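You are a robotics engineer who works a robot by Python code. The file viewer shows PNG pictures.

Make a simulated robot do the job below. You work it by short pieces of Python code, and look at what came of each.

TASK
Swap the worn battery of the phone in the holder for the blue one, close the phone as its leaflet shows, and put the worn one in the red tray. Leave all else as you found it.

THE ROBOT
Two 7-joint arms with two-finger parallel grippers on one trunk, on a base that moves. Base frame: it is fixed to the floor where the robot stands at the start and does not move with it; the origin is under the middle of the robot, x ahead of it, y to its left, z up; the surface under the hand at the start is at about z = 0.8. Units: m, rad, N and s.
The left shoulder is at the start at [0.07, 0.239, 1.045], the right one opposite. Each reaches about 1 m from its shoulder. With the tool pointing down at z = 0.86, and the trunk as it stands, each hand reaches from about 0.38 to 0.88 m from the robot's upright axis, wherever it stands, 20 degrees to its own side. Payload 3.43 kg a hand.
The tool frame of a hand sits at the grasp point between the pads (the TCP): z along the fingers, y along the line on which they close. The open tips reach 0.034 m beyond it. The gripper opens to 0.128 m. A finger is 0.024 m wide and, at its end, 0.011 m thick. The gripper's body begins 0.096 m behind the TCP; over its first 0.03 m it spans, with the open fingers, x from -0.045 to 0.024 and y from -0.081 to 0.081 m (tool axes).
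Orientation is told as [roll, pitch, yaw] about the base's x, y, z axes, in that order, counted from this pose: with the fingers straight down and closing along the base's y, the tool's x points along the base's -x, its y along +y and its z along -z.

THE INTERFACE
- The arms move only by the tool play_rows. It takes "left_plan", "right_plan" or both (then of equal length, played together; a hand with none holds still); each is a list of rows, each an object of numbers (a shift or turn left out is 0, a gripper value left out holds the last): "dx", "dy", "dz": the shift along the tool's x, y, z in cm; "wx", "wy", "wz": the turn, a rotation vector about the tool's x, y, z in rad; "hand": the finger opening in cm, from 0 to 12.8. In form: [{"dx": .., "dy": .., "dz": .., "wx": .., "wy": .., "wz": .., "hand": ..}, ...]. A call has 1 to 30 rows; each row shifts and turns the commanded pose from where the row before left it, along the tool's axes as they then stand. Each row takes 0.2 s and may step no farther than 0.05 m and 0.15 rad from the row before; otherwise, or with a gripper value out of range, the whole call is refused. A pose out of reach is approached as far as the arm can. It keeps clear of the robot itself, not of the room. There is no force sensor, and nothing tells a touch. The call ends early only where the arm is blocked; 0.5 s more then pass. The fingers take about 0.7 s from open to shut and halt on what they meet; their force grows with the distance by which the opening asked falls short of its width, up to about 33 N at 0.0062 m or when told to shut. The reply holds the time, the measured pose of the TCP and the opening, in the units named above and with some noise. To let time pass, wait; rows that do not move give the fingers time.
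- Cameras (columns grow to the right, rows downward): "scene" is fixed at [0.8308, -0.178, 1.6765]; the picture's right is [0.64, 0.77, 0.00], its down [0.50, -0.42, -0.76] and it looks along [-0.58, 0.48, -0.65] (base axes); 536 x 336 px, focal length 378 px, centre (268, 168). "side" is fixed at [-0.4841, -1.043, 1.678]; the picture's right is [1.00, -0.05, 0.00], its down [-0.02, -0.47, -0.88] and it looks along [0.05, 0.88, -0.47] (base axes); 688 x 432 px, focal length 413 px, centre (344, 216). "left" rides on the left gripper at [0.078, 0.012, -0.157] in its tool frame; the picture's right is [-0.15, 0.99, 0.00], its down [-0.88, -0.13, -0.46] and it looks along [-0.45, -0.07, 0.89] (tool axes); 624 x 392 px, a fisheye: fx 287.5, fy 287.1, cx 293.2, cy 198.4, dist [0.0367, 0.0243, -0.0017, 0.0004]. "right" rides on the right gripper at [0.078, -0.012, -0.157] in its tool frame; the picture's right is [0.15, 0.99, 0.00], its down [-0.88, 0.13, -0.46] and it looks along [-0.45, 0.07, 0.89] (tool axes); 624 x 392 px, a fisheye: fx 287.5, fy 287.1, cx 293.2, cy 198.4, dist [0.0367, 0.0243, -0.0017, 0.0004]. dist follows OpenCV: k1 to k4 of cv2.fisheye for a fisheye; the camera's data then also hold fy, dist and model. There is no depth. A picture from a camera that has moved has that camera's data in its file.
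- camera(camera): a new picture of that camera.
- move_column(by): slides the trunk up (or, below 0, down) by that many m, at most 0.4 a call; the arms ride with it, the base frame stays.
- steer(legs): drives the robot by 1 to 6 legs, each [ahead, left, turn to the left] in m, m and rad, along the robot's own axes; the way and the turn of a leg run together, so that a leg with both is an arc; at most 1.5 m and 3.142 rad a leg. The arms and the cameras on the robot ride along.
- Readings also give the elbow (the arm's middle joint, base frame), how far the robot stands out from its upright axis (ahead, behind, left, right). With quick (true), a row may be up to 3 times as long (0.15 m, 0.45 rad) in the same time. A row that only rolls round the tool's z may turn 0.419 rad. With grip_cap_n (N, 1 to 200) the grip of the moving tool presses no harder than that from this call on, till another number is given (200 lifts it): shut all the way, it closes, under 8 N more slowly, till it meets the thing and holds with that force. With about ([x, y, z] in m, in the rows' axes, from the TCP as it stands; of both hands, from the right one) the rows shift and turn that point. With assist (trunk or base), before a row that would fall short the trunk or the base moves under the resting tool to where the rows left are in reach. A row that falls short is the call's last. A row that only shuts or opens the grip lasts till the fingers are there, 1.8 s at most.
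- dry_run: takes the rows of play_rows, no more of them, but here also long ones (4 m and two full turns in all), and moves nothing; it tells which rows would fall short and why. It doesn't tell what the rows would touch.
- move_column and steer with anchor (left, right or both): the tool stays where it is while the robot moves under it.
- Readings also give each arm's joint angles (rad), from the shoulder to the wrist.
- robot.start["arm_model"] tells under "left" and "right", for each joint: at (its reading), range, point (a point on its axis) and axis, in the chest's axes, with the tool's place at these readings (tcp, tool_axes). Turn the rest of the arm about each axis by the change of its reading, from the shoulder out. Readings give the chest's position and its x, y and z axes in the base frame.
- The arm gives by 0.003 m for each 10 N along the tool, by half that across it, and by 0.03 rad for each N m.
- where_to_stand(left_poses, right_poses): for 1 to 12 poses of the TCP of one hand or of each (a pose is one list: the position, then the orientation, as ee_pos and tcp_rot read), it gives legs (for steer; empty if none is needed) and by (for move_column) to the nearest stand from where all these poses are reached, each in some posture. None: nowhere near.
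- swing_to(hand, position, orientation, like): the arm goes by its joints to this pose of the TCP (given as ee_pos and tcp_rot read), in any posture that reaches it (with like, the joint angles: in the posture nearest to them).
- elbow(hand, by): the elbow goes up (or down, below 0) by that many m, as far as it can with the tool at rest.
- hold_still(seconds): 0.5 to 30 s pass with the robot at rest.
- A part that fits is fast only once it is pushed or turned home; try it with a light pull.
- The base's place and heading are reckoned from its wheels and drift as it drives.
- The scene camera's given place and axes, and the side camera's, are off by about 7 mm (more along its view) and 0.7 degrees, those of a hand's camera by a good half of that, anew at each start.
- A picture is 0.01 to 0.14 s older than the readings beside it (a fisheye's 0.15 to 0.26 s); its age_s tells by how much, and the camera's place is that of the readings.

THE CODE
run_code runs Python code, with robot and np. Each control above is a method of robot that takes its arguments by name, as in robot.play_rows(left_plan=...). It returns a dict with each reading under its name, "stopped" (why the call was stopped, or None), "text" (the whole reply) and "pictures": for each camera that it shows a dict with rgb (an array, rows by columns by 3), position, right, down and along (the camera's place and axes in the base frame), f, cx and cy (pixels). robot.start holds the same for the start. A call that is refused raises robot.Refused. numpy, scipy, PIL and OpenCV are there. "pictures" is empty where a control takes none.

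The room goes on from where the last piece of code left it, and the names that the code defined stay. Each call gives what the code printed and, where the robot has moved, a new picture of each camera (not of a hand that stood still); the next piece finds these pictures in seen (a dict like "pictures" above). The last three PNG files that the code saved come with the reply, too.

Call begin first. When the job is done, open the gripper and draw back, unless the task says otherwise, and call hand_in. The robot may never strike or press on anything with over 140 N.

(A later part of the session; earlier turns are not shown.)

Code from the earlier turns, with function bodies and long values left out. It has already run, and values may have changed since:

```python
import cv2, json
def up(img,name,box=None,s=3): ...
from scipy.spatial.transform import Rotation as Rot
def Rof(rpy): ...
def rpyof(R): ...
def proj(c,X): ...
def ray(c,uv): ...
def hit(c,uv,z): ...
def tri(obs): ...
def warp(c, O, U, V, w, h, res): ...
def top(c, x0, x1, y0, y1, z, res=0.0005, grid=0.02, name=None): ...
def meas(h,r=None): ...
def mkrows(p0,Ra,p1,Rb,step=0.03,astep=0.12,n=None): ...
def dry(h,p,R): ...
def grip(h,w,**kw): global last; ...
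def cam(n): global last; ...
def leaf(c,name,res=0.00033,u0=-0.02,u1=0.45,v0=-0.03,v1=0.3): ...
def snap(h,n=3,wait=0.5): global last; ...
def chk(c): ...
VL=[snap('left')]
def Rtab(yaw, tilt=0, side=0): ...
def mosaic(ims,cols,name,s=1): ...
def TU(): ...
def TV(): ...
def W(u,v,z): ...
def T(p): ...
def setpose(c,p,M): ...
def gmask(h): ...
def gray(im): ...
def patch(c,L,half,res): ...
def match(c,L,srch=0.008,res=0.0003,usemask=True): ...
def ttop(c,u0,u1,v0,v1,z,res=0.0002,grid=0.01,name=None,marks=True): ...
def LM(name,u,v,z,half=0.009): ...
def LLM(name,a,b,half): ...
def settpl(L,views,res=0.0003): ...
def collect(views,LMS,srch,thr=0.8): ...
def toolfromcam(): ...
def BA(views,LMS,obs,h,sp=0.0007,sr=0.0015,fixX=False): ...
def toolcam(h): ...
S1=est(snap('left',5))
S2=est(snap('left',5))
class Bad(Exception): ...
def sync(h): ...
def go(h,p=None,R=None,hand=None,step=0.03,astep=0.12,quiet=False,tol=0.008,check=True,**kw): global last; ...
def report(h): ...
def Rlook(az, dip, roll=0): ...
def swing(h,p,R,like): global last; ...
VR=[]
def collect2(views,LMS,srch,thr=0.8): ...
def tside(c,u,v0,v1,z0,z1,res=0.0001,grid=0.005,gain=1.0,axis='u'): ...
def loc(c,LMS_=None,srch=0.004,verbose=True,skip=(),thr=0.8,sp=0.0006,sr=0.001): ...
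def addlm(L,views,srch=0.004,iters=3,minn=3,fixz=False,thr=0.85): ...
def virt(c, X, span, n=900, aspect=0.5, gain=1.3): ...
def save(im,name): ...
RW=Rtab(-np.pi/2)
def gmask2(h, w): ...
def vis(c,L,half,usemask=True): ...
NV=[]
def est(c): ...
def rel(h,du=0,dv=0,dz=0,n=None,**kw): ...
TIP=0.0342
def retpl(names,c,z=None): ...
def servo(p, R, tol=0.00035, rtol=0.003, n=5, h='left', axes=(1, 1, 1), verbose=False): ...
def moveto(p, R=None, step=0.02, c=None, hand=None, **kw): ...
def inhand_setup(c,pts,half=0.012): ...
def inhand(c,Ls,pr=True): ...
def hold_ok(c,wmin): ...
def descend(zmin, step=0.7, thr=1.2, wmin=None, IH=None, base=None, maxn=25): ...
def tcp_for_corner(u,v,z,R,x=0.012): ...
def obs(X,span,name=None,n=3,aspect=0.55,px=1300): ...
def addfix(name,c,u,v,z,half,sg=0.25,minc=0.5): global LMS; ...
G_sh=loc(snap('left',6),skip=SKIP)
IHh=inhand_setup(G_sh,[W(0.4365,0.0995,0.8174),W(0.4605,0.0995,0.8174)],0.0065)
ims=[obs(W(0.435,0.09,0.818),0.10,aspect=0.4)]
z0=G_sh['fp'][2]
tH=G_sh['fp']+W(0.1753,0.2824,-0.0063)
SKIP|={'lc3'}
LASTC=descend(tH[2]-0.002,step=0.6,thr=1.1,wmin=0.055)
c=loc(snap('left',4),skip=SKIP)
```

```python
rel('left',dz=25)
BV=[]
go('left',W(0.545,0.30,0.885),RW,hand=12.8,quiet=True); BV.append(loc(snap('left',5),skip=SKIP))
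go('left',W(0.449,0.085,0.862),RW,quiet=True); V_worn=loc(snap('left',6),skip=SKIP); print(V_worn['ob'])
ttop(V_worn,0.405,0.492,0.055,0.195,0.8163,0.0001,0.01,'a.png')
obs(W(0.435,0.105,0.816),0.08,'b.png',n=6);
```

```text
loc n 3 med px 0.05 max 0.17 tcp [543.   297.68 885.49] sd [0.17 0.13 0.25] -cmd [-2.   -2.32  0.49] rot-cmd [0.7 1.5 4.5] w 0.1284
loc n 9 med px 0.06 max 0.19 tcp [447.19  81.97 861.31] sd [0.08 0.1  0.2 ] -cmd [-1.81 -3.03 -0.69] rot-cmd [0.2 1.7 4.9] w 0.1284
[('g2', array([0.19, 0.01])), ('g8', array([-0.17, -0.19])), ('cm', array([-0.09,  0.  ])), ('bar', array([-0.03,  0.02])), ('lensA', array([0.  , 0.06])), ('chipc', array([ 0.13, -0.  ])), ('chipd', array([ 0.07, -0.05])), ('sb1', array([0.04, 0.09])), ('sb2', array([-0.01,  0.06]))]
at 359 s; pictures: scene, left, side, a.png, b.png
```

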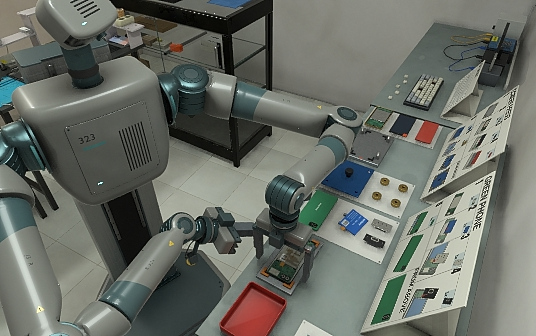

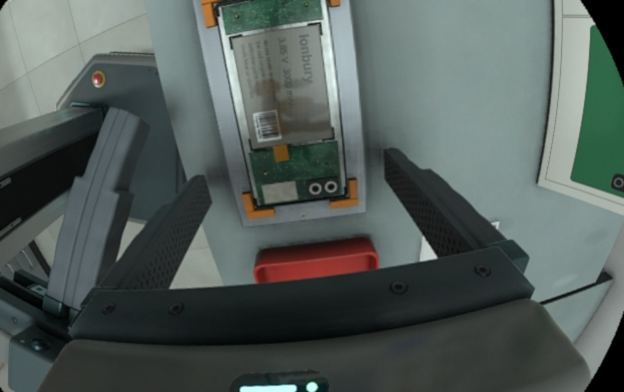

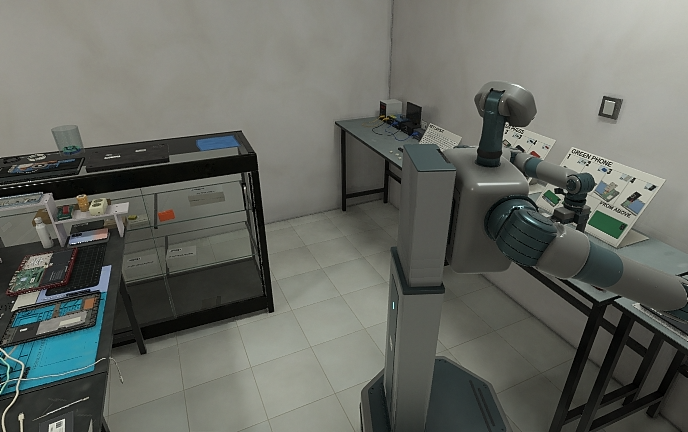

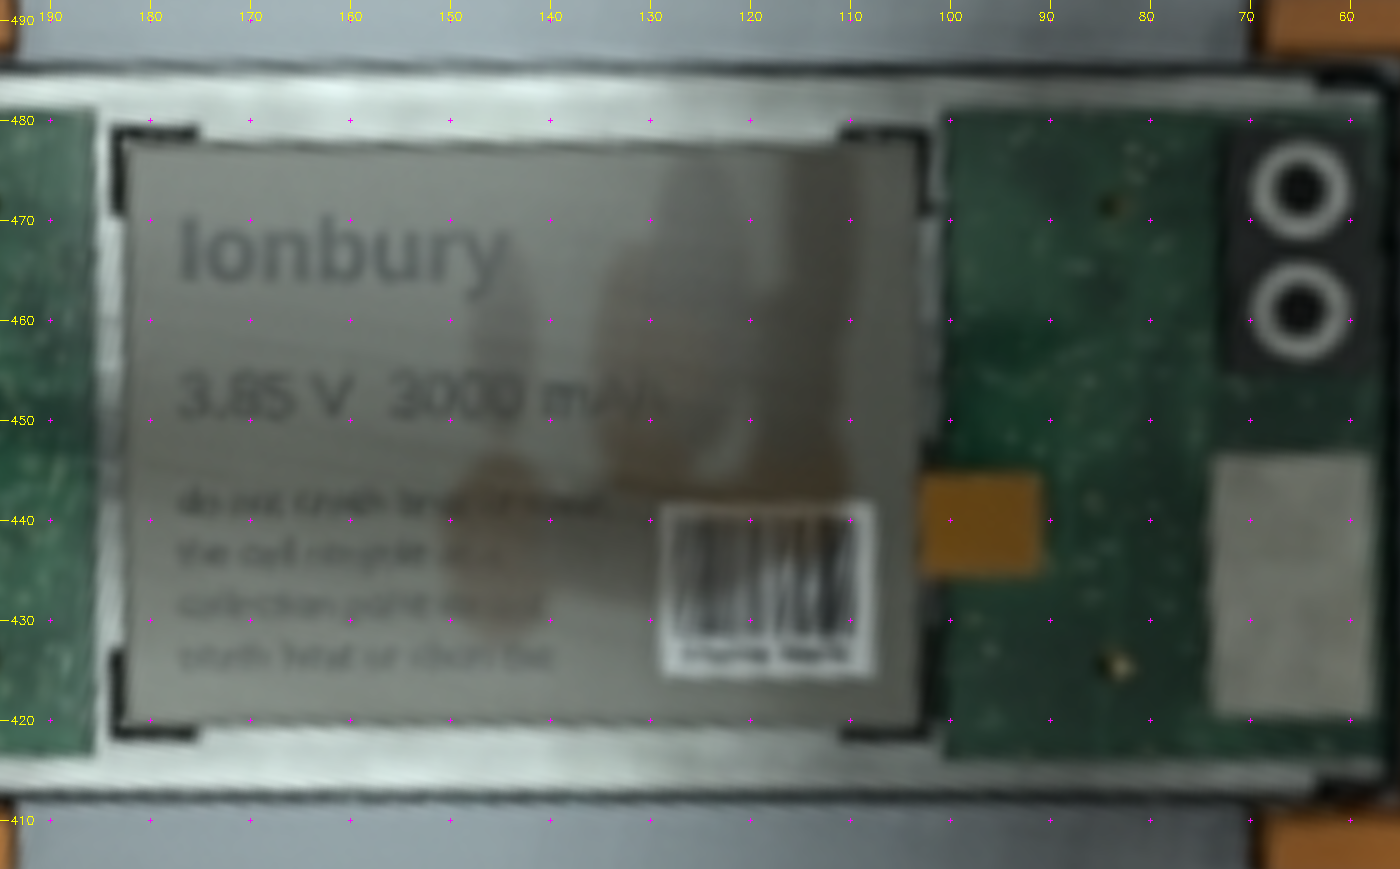

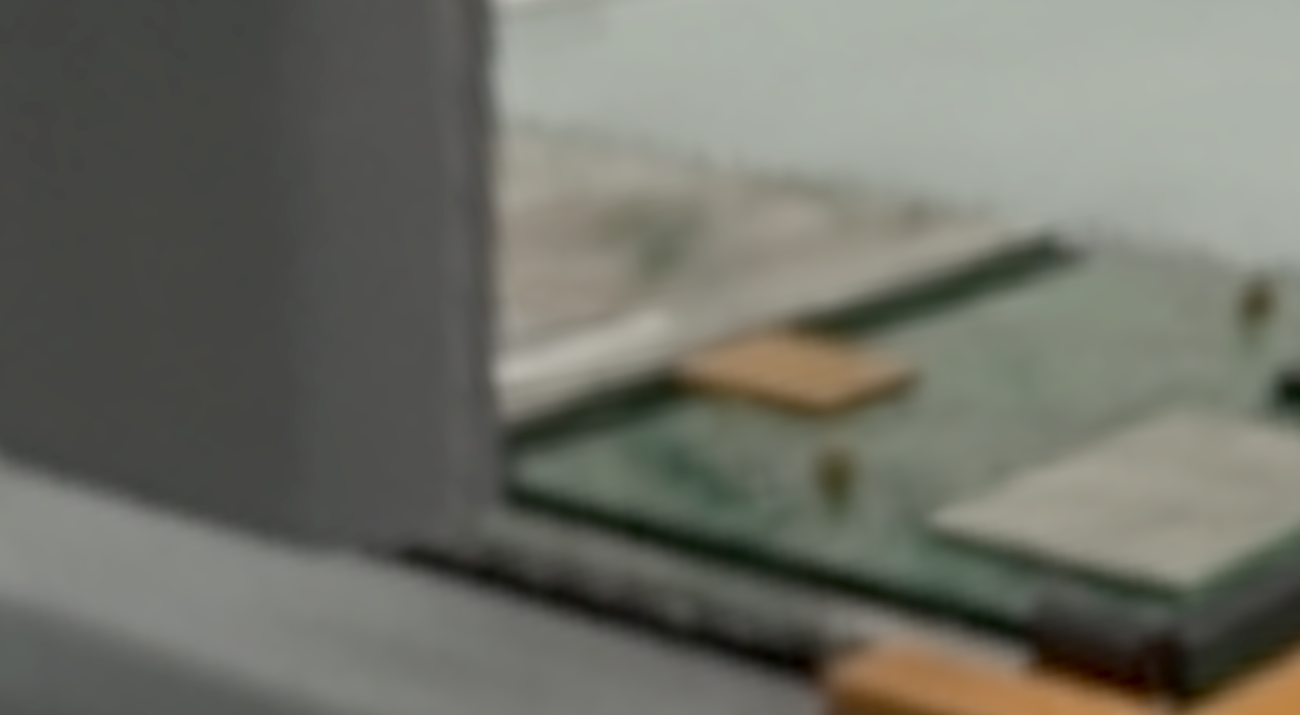

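```python
pB=W(0.4483,0.1429,0.8131+TIP)
go('left',pB+[0,0,0.014],RW,hand=6.4,quiet=True)
go('right',W(0.345,0.165,0.874),Rlook(1.05,0.5),quiet=True)
c=loc(snap('left',6),skip=SKIP); print(c['ob']); 
addfix('k1b',c,0.4895,0.2135,0.8142,0.008,minc=0.8); addfix('k2b',c,0.4075,0.2135,0.8142,0.008,minc=0.8)
LASTC=servo(pB+[0,0,0.007],RW,rtol=0.004,n=3,tol=0.0006); print(LASTC['ob'])
moveto(pB+[0,0,0.0012],RW,step=0.002)
LASTC=servo(pB+[0,0,0.0012],RW,rtol=0.004,n=3,tol=0.0005)
LASTC=descend(pB[2]-0.0012,step=0.5,thr=1.1)
print('tip',np.round(T(LASTC['fp']+LASTC['fR']@[0,0,TIP])*1000,2))
CR=loc(snap('right',5),skip={'k1','k2','k3','k4','ring','A3','slit'}); obs(W(0.435,0.135,0.818),0.13,'a.png');
```

```text
loc n 9 med px 0.07 max 0.71 tcp [447.26 140.48 861.41] sd [0.09 0.21 0.28] -cmd [-1.04 -2.42  0.11] rot-cmd [1.8 3.4 4.2] w 0.0645
[('g1', array([ 0.38, -0.08])), ('g2', array([-0.18, -0.04])), ('cm', array([-0.12, -0.06])), ('bar', array([-0.07, -0.25])), ('lensA', array([-0.05, -0.08])), ('chipc', array([ 0.04, -0.01])), ('chipd', array([ 0.07, -0.  ])), ('sb1', array([-0.02,  0.65])), ('sb2', array([0.16, 0.71]))]
servo it 3 tcp [447.85 142.76 854.27] err [-0.45 -0.14 -0.03] rot [ 5.5 -1.8  4.2] n 10 w 0.0645
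[('g2', array([ 0.  , -0.08])), ('cm', array([-0.06, -0.03])), ('bar', array([-0.1 , -0.24])), ('lensA', array([0.01, 0.01])), ('chipc', array([0.14, 0.05])), ('chipd', array([0.13, 0.05])), ('sb1', array([-0.04,  0.58])), ('sb2', array([0.17, 0.61])), ('k1b', array([ 0.02, -0.13])), ('k2b', array([-0.16, -0.06]))]
servo it 3 tcp [448.25 143.46 848.79] err [-0.05  0.56  0.29] rot [-4.6 -2.2  5.4] n 7 w 0.0645
loc n 7 med px 0.11 max 0.75 tcp [448.1  143.45 848.64] sd [0.09 0.12 0.26] -cmd [-0.71 -2.8   0.63] rot-cmd [-2.9  5.6  4.4] w 0.0645
loc n 7 med px 0.10 max 0.70 tcp [448.13 143.39 848.69] sd [0.09 0.11 0.25] -cmd [-0.69 -2.86  1.17] rot-cmd [-2.9  5.5  4.3] w 0.0645
loc n 7 med px 0.07 max 0.78 tcp [448.41 143.45 847.6 ] sd [0.08 0.11 0.22] -cmd [-0.4  -2.8   0.58] rot-cmd [-2.7  5.3  4.3] w 0.0645
loc n 7 med px 0.06 max 0.84 tcp [448.4  143.42 847.62] sd [0.08 0.11 0.22] -cmd [-0.42 -2.83  1.1 ] rot-cmd [-2.8  5.2  4.3] w 0.0645
loc n 7 med px 0.06 max 0.77 tcp [448.16 143.08 846.89] sd [0.09 0.11 0.25] -cmd [-0.65 -3.18  0.87] rot-cmd [-1.5  6.2  3.2] w 0.064
loc n 7 med px 0.08 max 0.80 tcp [448.06 142.93 846.84] sd [0.09 0.11 0.25] -cmd [-0.75 -3.32  1.32] rot-cmd [-1.6  6.8  2.8] w 0.0643
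loc n 7 med px 0.09 max 0.80 tcp [448.06 142.94 846.84] sd [0.09 0.11 0.25] -cmd [-0.75 -3.31  1.82] rot-cmd [-1.6  6.8  2.7] w 0.0643
contact 1.19
tip [448.08 142.83 812.64]
loc n 12 med px 0.11 max 0.33 tcp [343.8  162.52 875.53] sd [0.28 0.38 0.22] -cmd [-1.2  -2.48  1.53] rot-cmd [-1.8 -2.3  0.1] w 0.0
at 377 s; pictures: scene, right, left, side, a.png
```

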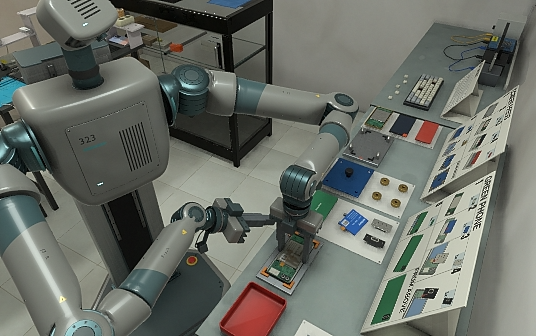

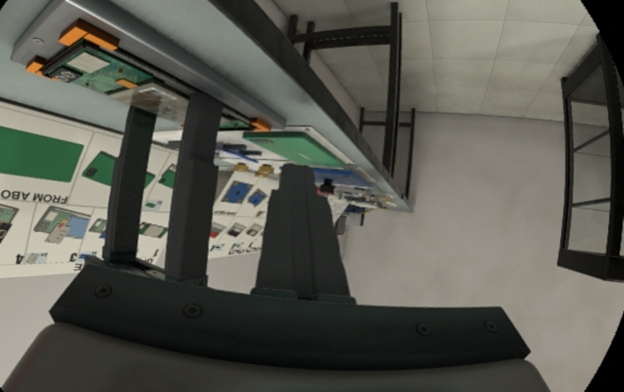

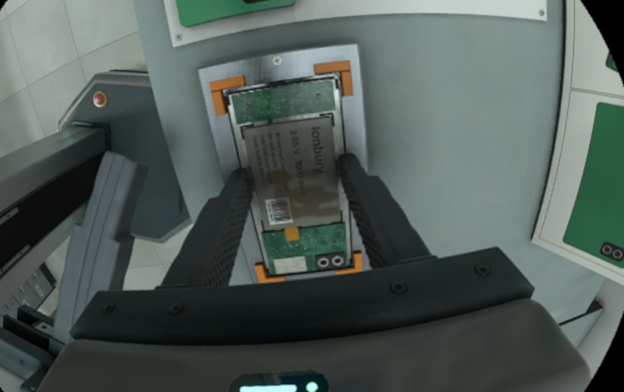

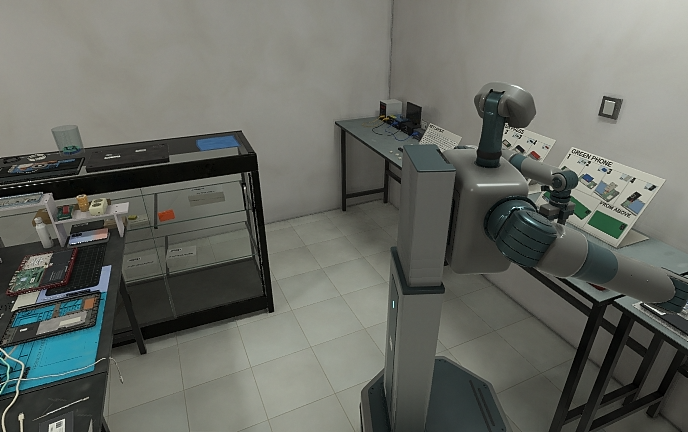

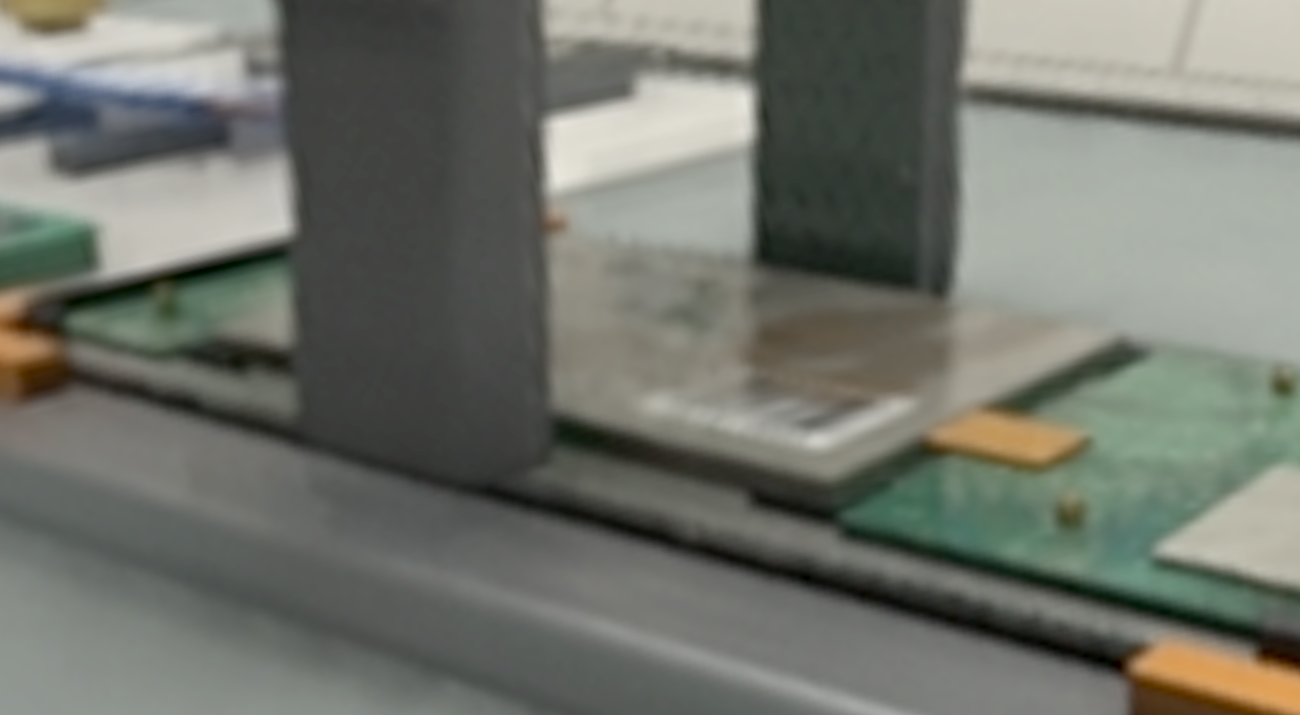

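```python
rel('left',du=0.3,dz=1.3)
SKIP|={'sb1','sb2'}
grip('left',0,grip_cap_n=15)
G_worn=loc(snap('left',6),skip=SKIP); print(G_worn['ob'])
IHw=inhand_setup(G_worn,[W(0.433,0.1185,0.8165),W(0.466,0.165,0.8165)],0.011)
SKIP|={'bar'}
z0=G_worn['fp'][2]
if G_worn['w']>0.055:
  for i in range(9):
    rel('left',dz=0.9)
    c=loc(snap('left',2),skip=SKIP); inhand(c,IHw)
    if c['w']<0.055 or c['fp'][2]-z0>0.003: break
obs(W(0.435,0.135,0.818),0.13,'a.png')
ttop(G_worn,0.405,0.492,0.075,0.215,0.8165,0.0001,0.01,'b.png');
```

```text
left uvz [450.  144.4 846.8] err mm [ 0.8 -1.9  0.5] rot err [0. 3. 2.] grip 0.0585 q [ 1.17  1.   -1.33  2.23  1.33 -1.62 -0.04] t 378.4
loc n 4 med px 0.08 max 0.34 tcp [448.23 143.5  847.01] sd [0.14 0.11 0.28] -cmd [-0.89 -2.75  0.69] rot-cmd [0.6 4.8 2.8] w 0.0585
[('g2', array([-0.06, -0.11])), ('lensA', array([0.1 , 0.04])), ('k1b', array([0.13, 0.03])), ('k2b', array([-0.34,  0.04]))]
loc n 4 med px 0.06 max 0.30 tcp [448.26 143.51 847.08] sd [0.13 0.11 0.26] -cmd [-0.86 -2.74 -0.14] rot-cmd [0.4 5.5 2.8] w 0.0585
   inhand px [(array([-0.  , -0.01]), 1.0), (array([0., 0.]), 1.0)]
loc n 4 med px 0.06 max 0.20 tcp [448.6  143.41 847.81] sd [0.11 0.12 0.25] -cmd [-0.52 -2.84 -0.31] rot-cmd [0.7 5.4 3. ] w 0.0585
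   inhand px [(array([ 0.  , -0.01]), 1.0), (array([ 0.01, -0.  ]), 1.0)]
loc n 4 med px 0.09 max 0.14 tcp [448.61 143.51 848.72] sd [0.13 0.11 0.26] -cmd [-0.51 -2.75 -0.3 ] rot-cmd [1.3 5.9 2.9] w 0.0585
   inhand px [(array([ 0.02, -0.01]), 1.0), (array([ 0.02, -0.  ]), 1.0)]
loc n 6 med px 0.04 max 0.13 tcp [448.07 142.96 850.6 ] sd [0.1  0.11 0.2 ] -cmd [-1.05 -3.29  0.68] rot-cmd [0.5 5.7 2.8] w 0.0585
   inhand px [(array([ 0.02, -0.01]), 1.0), (array([ 0.02, -0.  ]), 1.0)]
at 382 s; pictures: scene, left, side, a.png, b.png
```

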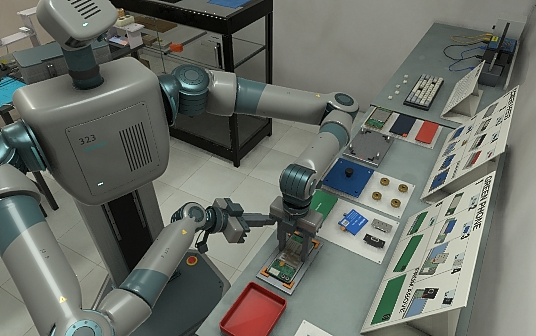

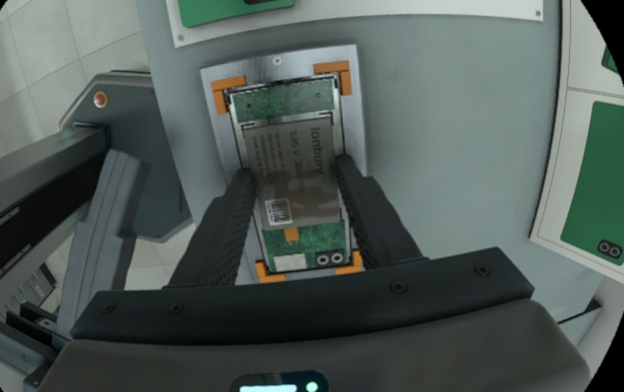

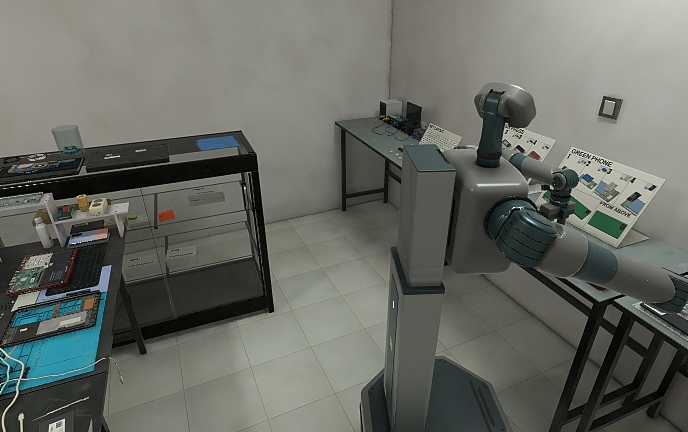

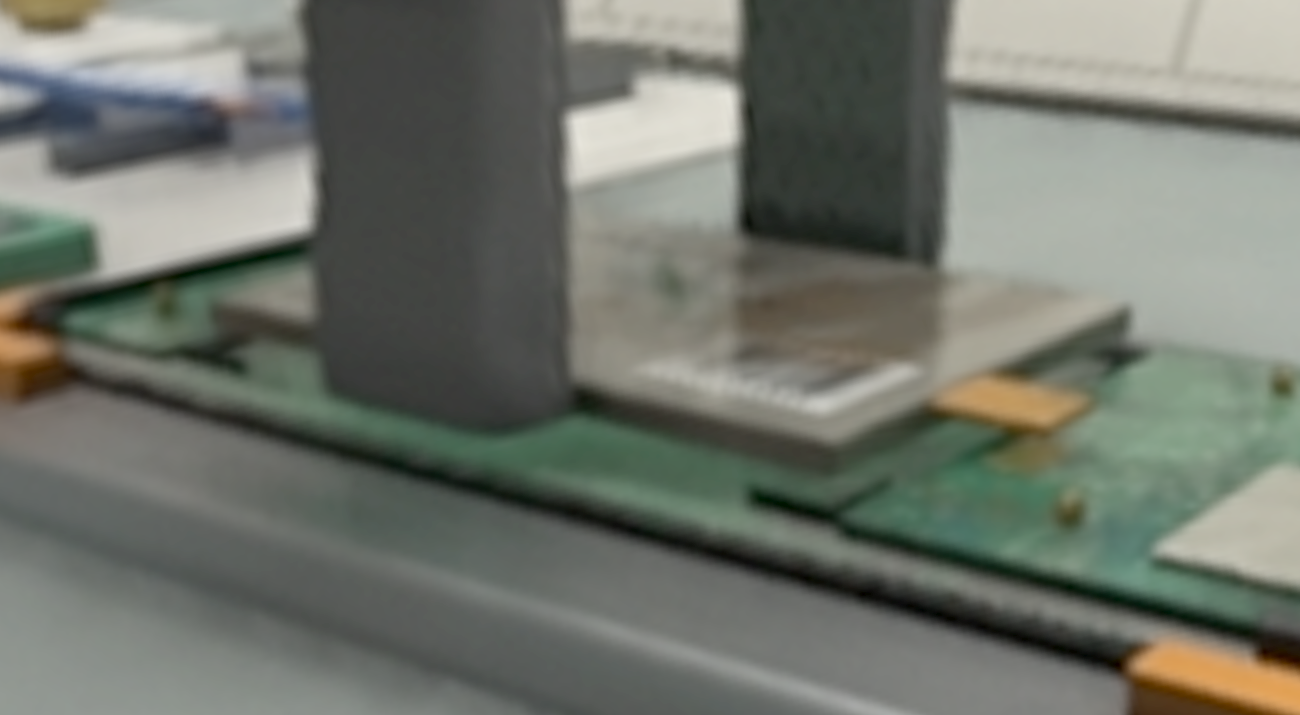

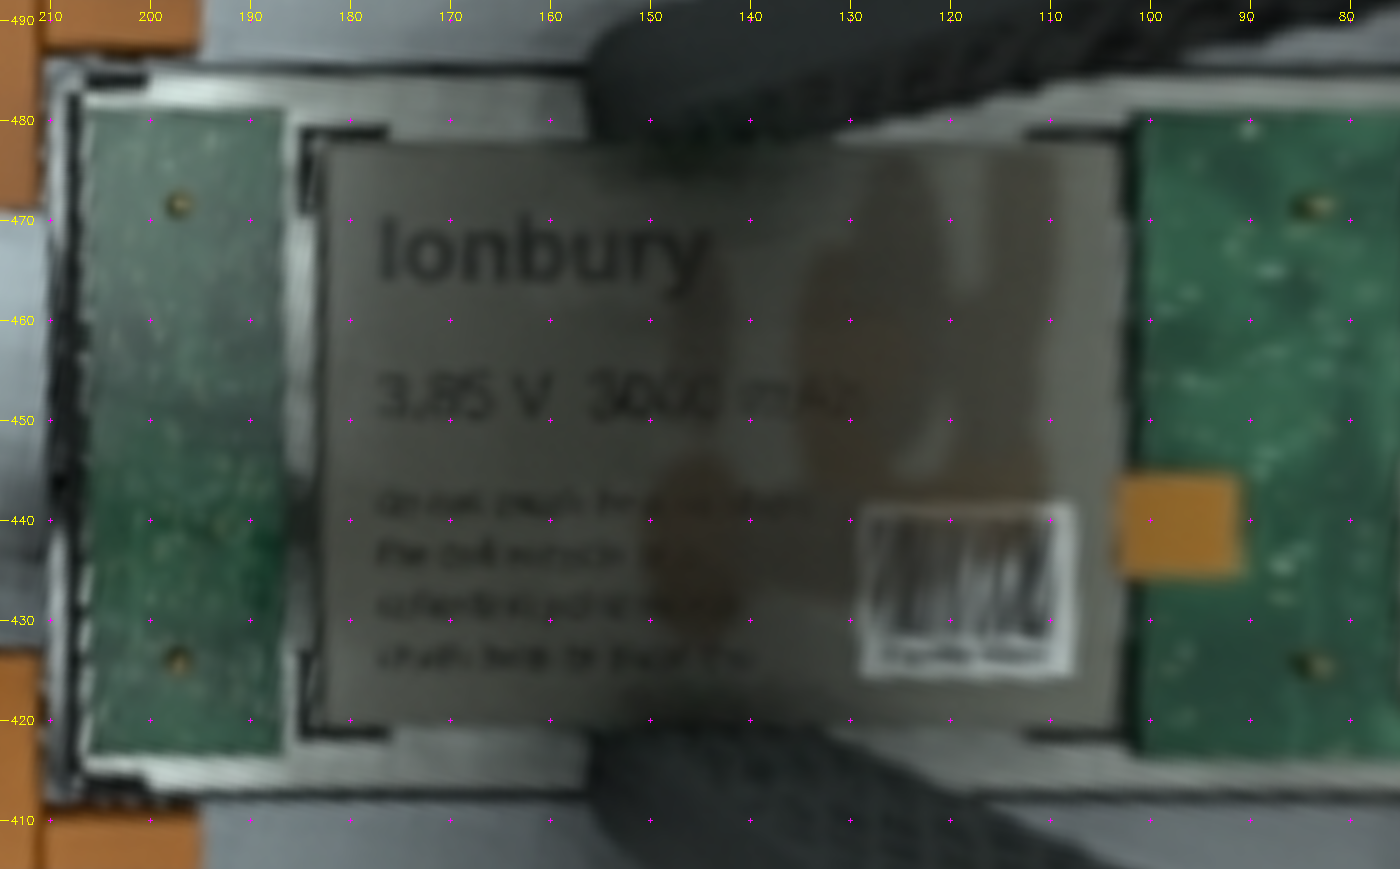

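```python
rel('left',dz=8,step=0.003)
go('right',W(0.30,0.15,0.89),Rlook(1.05,0.5),quiet=True)
for d in [(0,0,25),(0,-100,0),(4,-103,0)]:
    rel('left',*d,step=0.008 if d[2]==0 else 0.005)
    c=loc(snap('left',2),skip=SKIP); inhand(c,IHw); hold_ok(c,0.055)
LASTC=c
mosaic([ttop(c,0.38,0.53,-0.15,0.03,z,0.00025,0.01) for z in(0.803,0.83)],2,'a.png')
```

```text
loc n 11 med px 0.07 max 0.37 tcp [448.59 143.1  883.1 ] sd [0.12 0.18 0.23] -cmd [-0.53 -3.15  0.18] rot-cmd [2.1 6.3 3.2] w 0.0585
   inhand px [(array([ 0.03, -0.01]), 1.0), (array([ 0.02, -0.01]), 1.0)]
loc n 4 med px 0.14 max 0.32 tcp [448.13  43.32 883.1 ] sd [0.34 0.25 0.4 ] -cmd [-0.99 -2.94  0.18] rot-cmd [-0.   4.9  2.5] w 0.0585
   inhand px [(array([0.03, 0.  ]), 1.0), (array([0.  , 0.04]), 0.98)]
loc n 7 med px 0.14 max 1.27 tcp [452.66 -59.86 883.67] sd [0.19 0.16 0.27] -cmd [-0.46 -3.12  0.75] rot-cmd [0.1 4.8 3.6] w 0.0585
   inhand px [(array([0.06, 0.  ]), 0.99), (array([0.02, 0.07]), 0.95)]
at 394 s; pictures: scene, right, left, side, a.png
```

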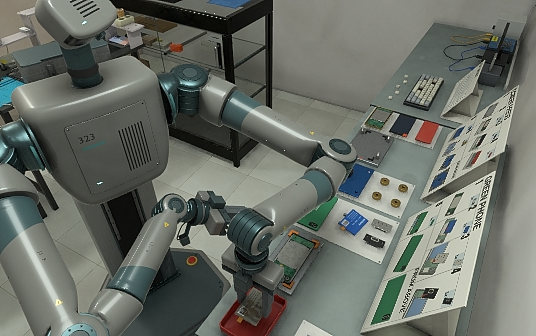

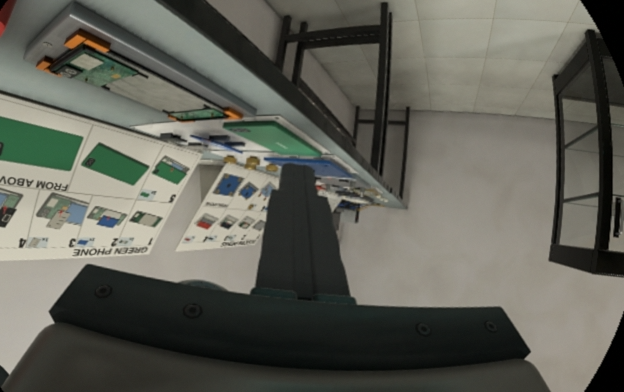

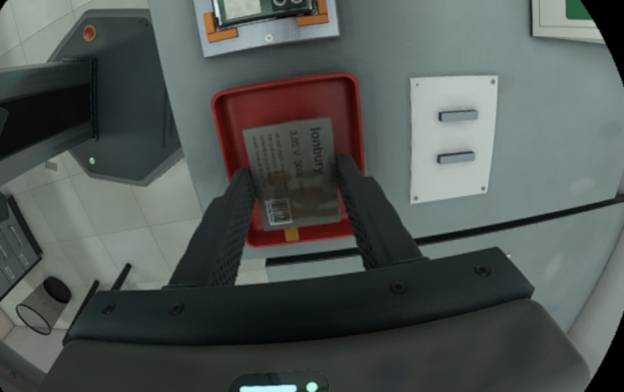

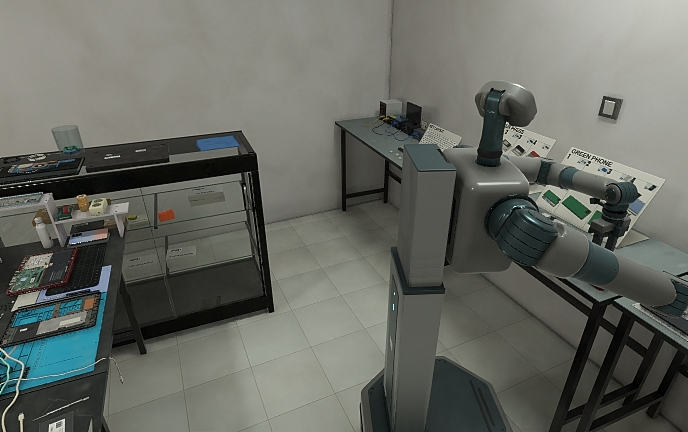

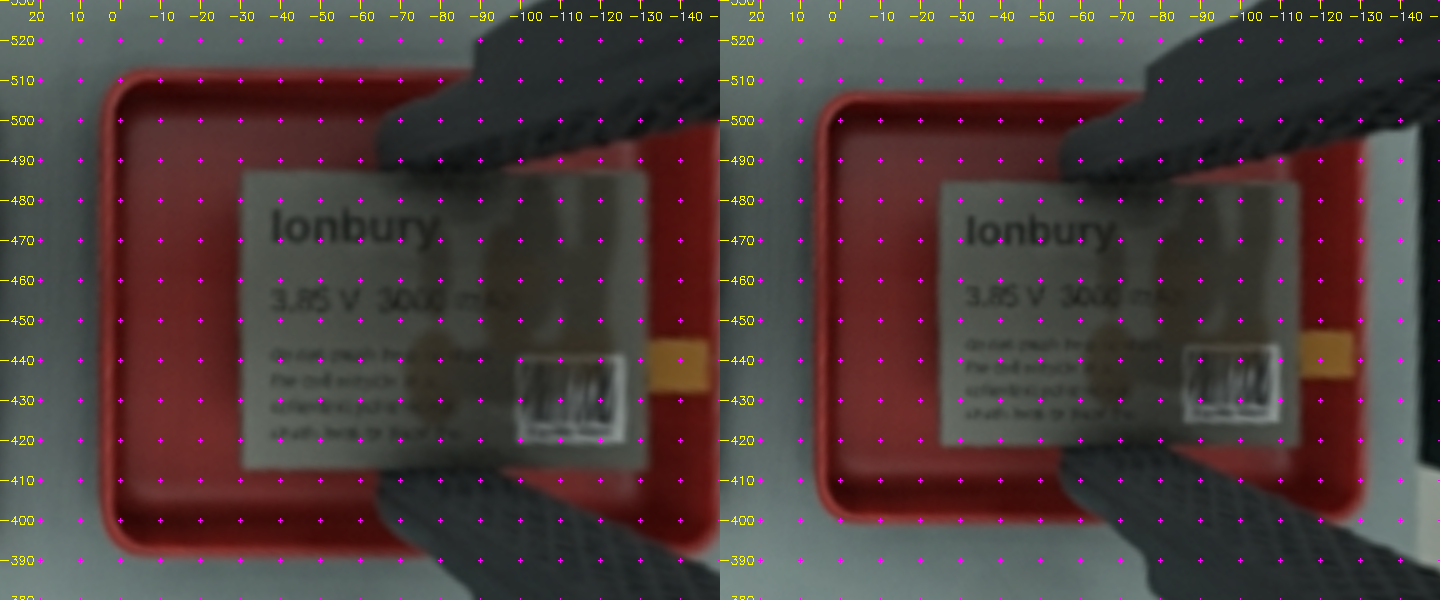

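```python
moveto(W(0.4528,-0.059,0.841),step=0.006)
LASTC=descend(0.834,step=0.8,thr=1.2,wmin=0.055)
rel('left',dz=1.3)
grip('left',6.3,grip_cap_n=200)
rel('left',dz=10,step=0.004); rel('left',dz=40,step=0.01)
go('left',W(0.449,0.085,0.885),RW,hand=12.8,quiet=True)
go('left',W(0.449,0.085,0.862),RW,quiet=True); V_empty=loc(snap('left',6),skip=SKIP); print(V_empty['ob'])
ttop(V_empty,0.405,0.492,0.055,0.195,0.814,0.0001,0.01,'a.png');
```

```text
loc n 3 med px 0.04 max 0.14 tcp [452.43 -58.46 842.26] sd [0.29 0.17 0.37] -cmd [-0.82 -2.58  2.01] rot-cmd [0.4 5.8 3.4] w 0.0585
loc n 3 med px 0.03 max 0.26 tcp [452.74 -58.6  840.8 ] sd [0.26 0.18 0.36] -cmd [-0.51 -2.72  1.35] rot-cmd [0.7 4.7 2.6] w 0.0585
loc n 3 med px 0.03 max 0.13 tcp [452.49 -58.11 839.63] sd [0.28 0.17 0.36] -cmd [-0.77 -2.23  0.98] rot-cmd [0.2 5.1 3.6] w 0.0585
loc n 3 med px 0.02 max 0.12 tcp [452.49 -58.12 839.64] sd [0.28 0.17 0.36] -cmd [-0.77 -2.24  1.79] rot-cmd [0.2 5.1 3.7] w 0.0585
loc n 3 med px 0.07 max 0.17 tcp [452.7  -58.17 838.58] sd [0.3  0.19 0.37] -cmd [-0.56 -2.28  1.53] rot-cmd [0.7 5.2 2.7] w 0.0585
loc n 3 med px 0.06 max 0.16 tcp [452.92 -58.28 838.07] sd [0.28 0.18 0.35] -cmd [-0.33 -2.4   1.82] rot-cmd [0.3 6.8 2.8] w 0.0585
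loc n 3 med px 0.05 max 0.17 tcp [452.93 -58.29 838.07] sd [0.29 0.18 0.35] -cmd [-0.32 -2.41  2.62] rot-cmd [0.3 6.8 2.8] w 0.0585
contact 1.28
left uvz [454.5 -57.8 837.9] err mm [ 1.2 -1.9  1.2] rot err [-1.  7.  1.] grip 0.0634 q [ 1.23  0.5  -1.4   1.93  1.29 -1.68  0.15] t 402.8
loc n 6 med px 0.07 max 0.24 tcp [448.12  82.86 864.1 ] sd [0.12 0.2  0.36] -cmd [-0.88 -2.14  2.1 ] rot-cmd [-2.5  0.3  2.8] w 0.1281
[('g2', array([ 0.09, -0.04])), ('g8', array([-0.24, -0.14])), ('cm', array([-0.08,  0.07])), ('lensA', array([-0.03,  0.06])), ('chipc', array([0.19, 0.03])), ('chipd', array([0.08, 0.01]))]
at 408 s; pictures: scene, left, side, a.png
```

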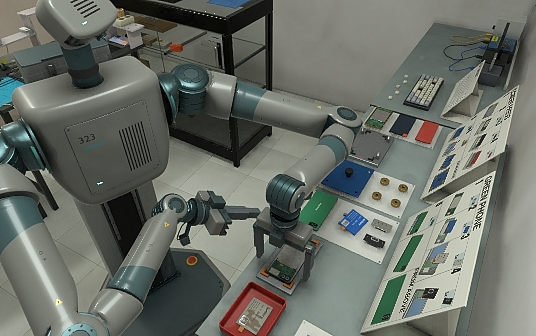

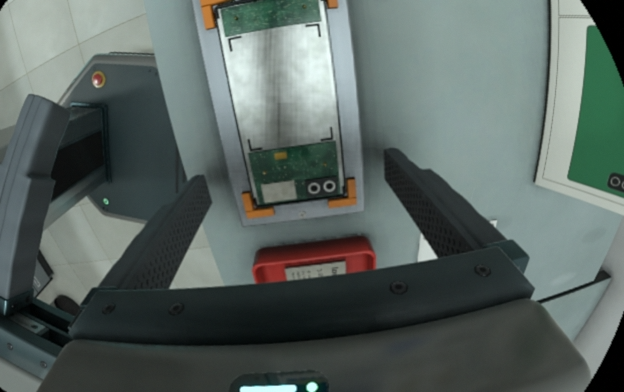

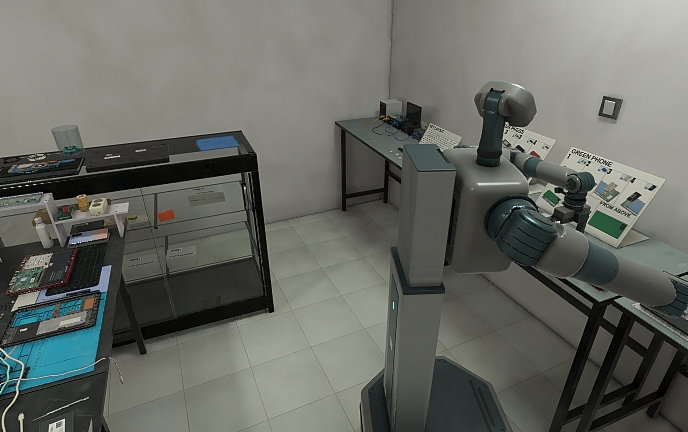

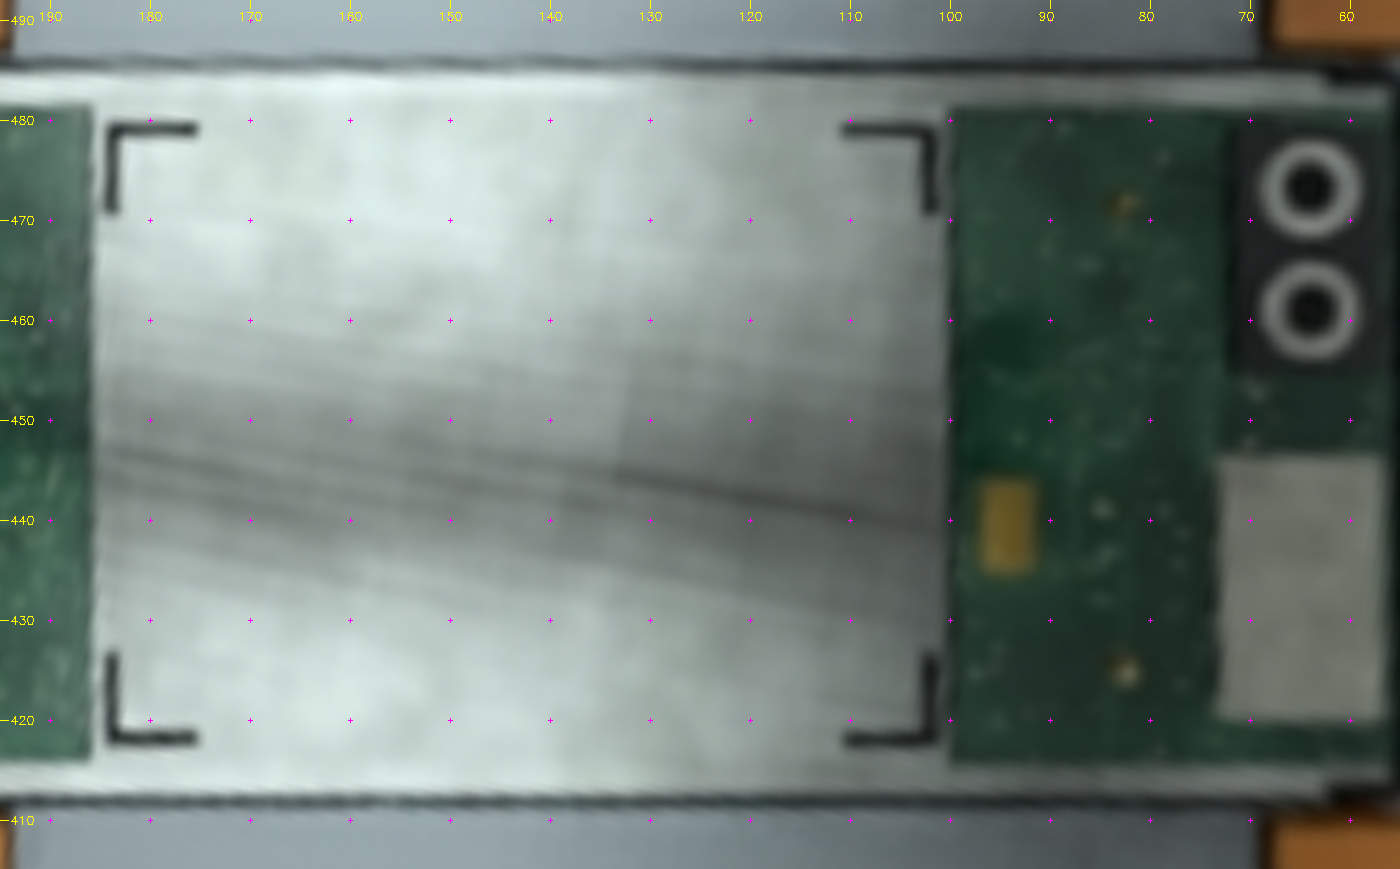

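```python
bviews=[NV[1],NV[2],NV[3],NV[4],S1,S2,BV[0],VL[5],VL[8],VL[13],VL[2],VR[3]]
# initial frame: a = across (roughly +u, sloping down), b = along (roughly +v)
def bframe(x):
    Rb=np.stack([TU(),TV(),np.array([0,0,1.])],1)@Rot.from_euler('ZYX',[x[3],x[4],x[5]]).as_matrix()
    return W(*x[:3]),Rb
xb=np.array([0.548,0.346,0.8125,0.18,0.22,0.0])
Ob,Rb=bframe(xb)
pts=[]
for a,b,hf in[(-0.015,-0.023,0.011),(0.019,0.018,0.008),(-0.016,0.018,0.010),(0.004,0.0,0.008)]:
    L=dict(name='b',X=Ob+Rb@[a,b,0],U=Rb[:,0],V=Rb[:,1],half=hf)
    o=addlm(L,bviews,thr=0.7); print(None if o is None else (np.round(T(L['X'])*1000,2),L['n'],round(L['err'],2)))
    if o: pts.append(L['X'])
def bwarp(c,Ob,Rb,res=0.00016):
    im=warp(c,Ob+Rb@[0.036,0.048,0],-Rb[:,1],-Rb[:,0],int(0.105/res),int(0.072/res),res).copy()
    f=lambda a,b:(int(round((0.048-b)/res)),int(round((0.036-a)/res)))
    for a in(-1,1):
        for b in(-1,1): cv2.drawMarker(im,f(a*0.0292,b*0.04),(255,0,0),0,25,1)
    return im
mosaic([bwarp(c,Ob,Rb) for c in (NV[1],NV[2],NV[3],NV[4],VL[13],VL[2])],2,'a.png')
```

```text
(array([538.  , 320.71, 814.01]), 4, np.float64(0.12))
(array([563.48, 367.21, 809.27]), 11, np.float64(0.13))
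(array([529.96, 361.29, 815.48]), 8, np.float64(0.21))
(array([552.65, 346.46, 810.98]), 12, np.float64(0.18))
at 408 s; pictures: a.png
```

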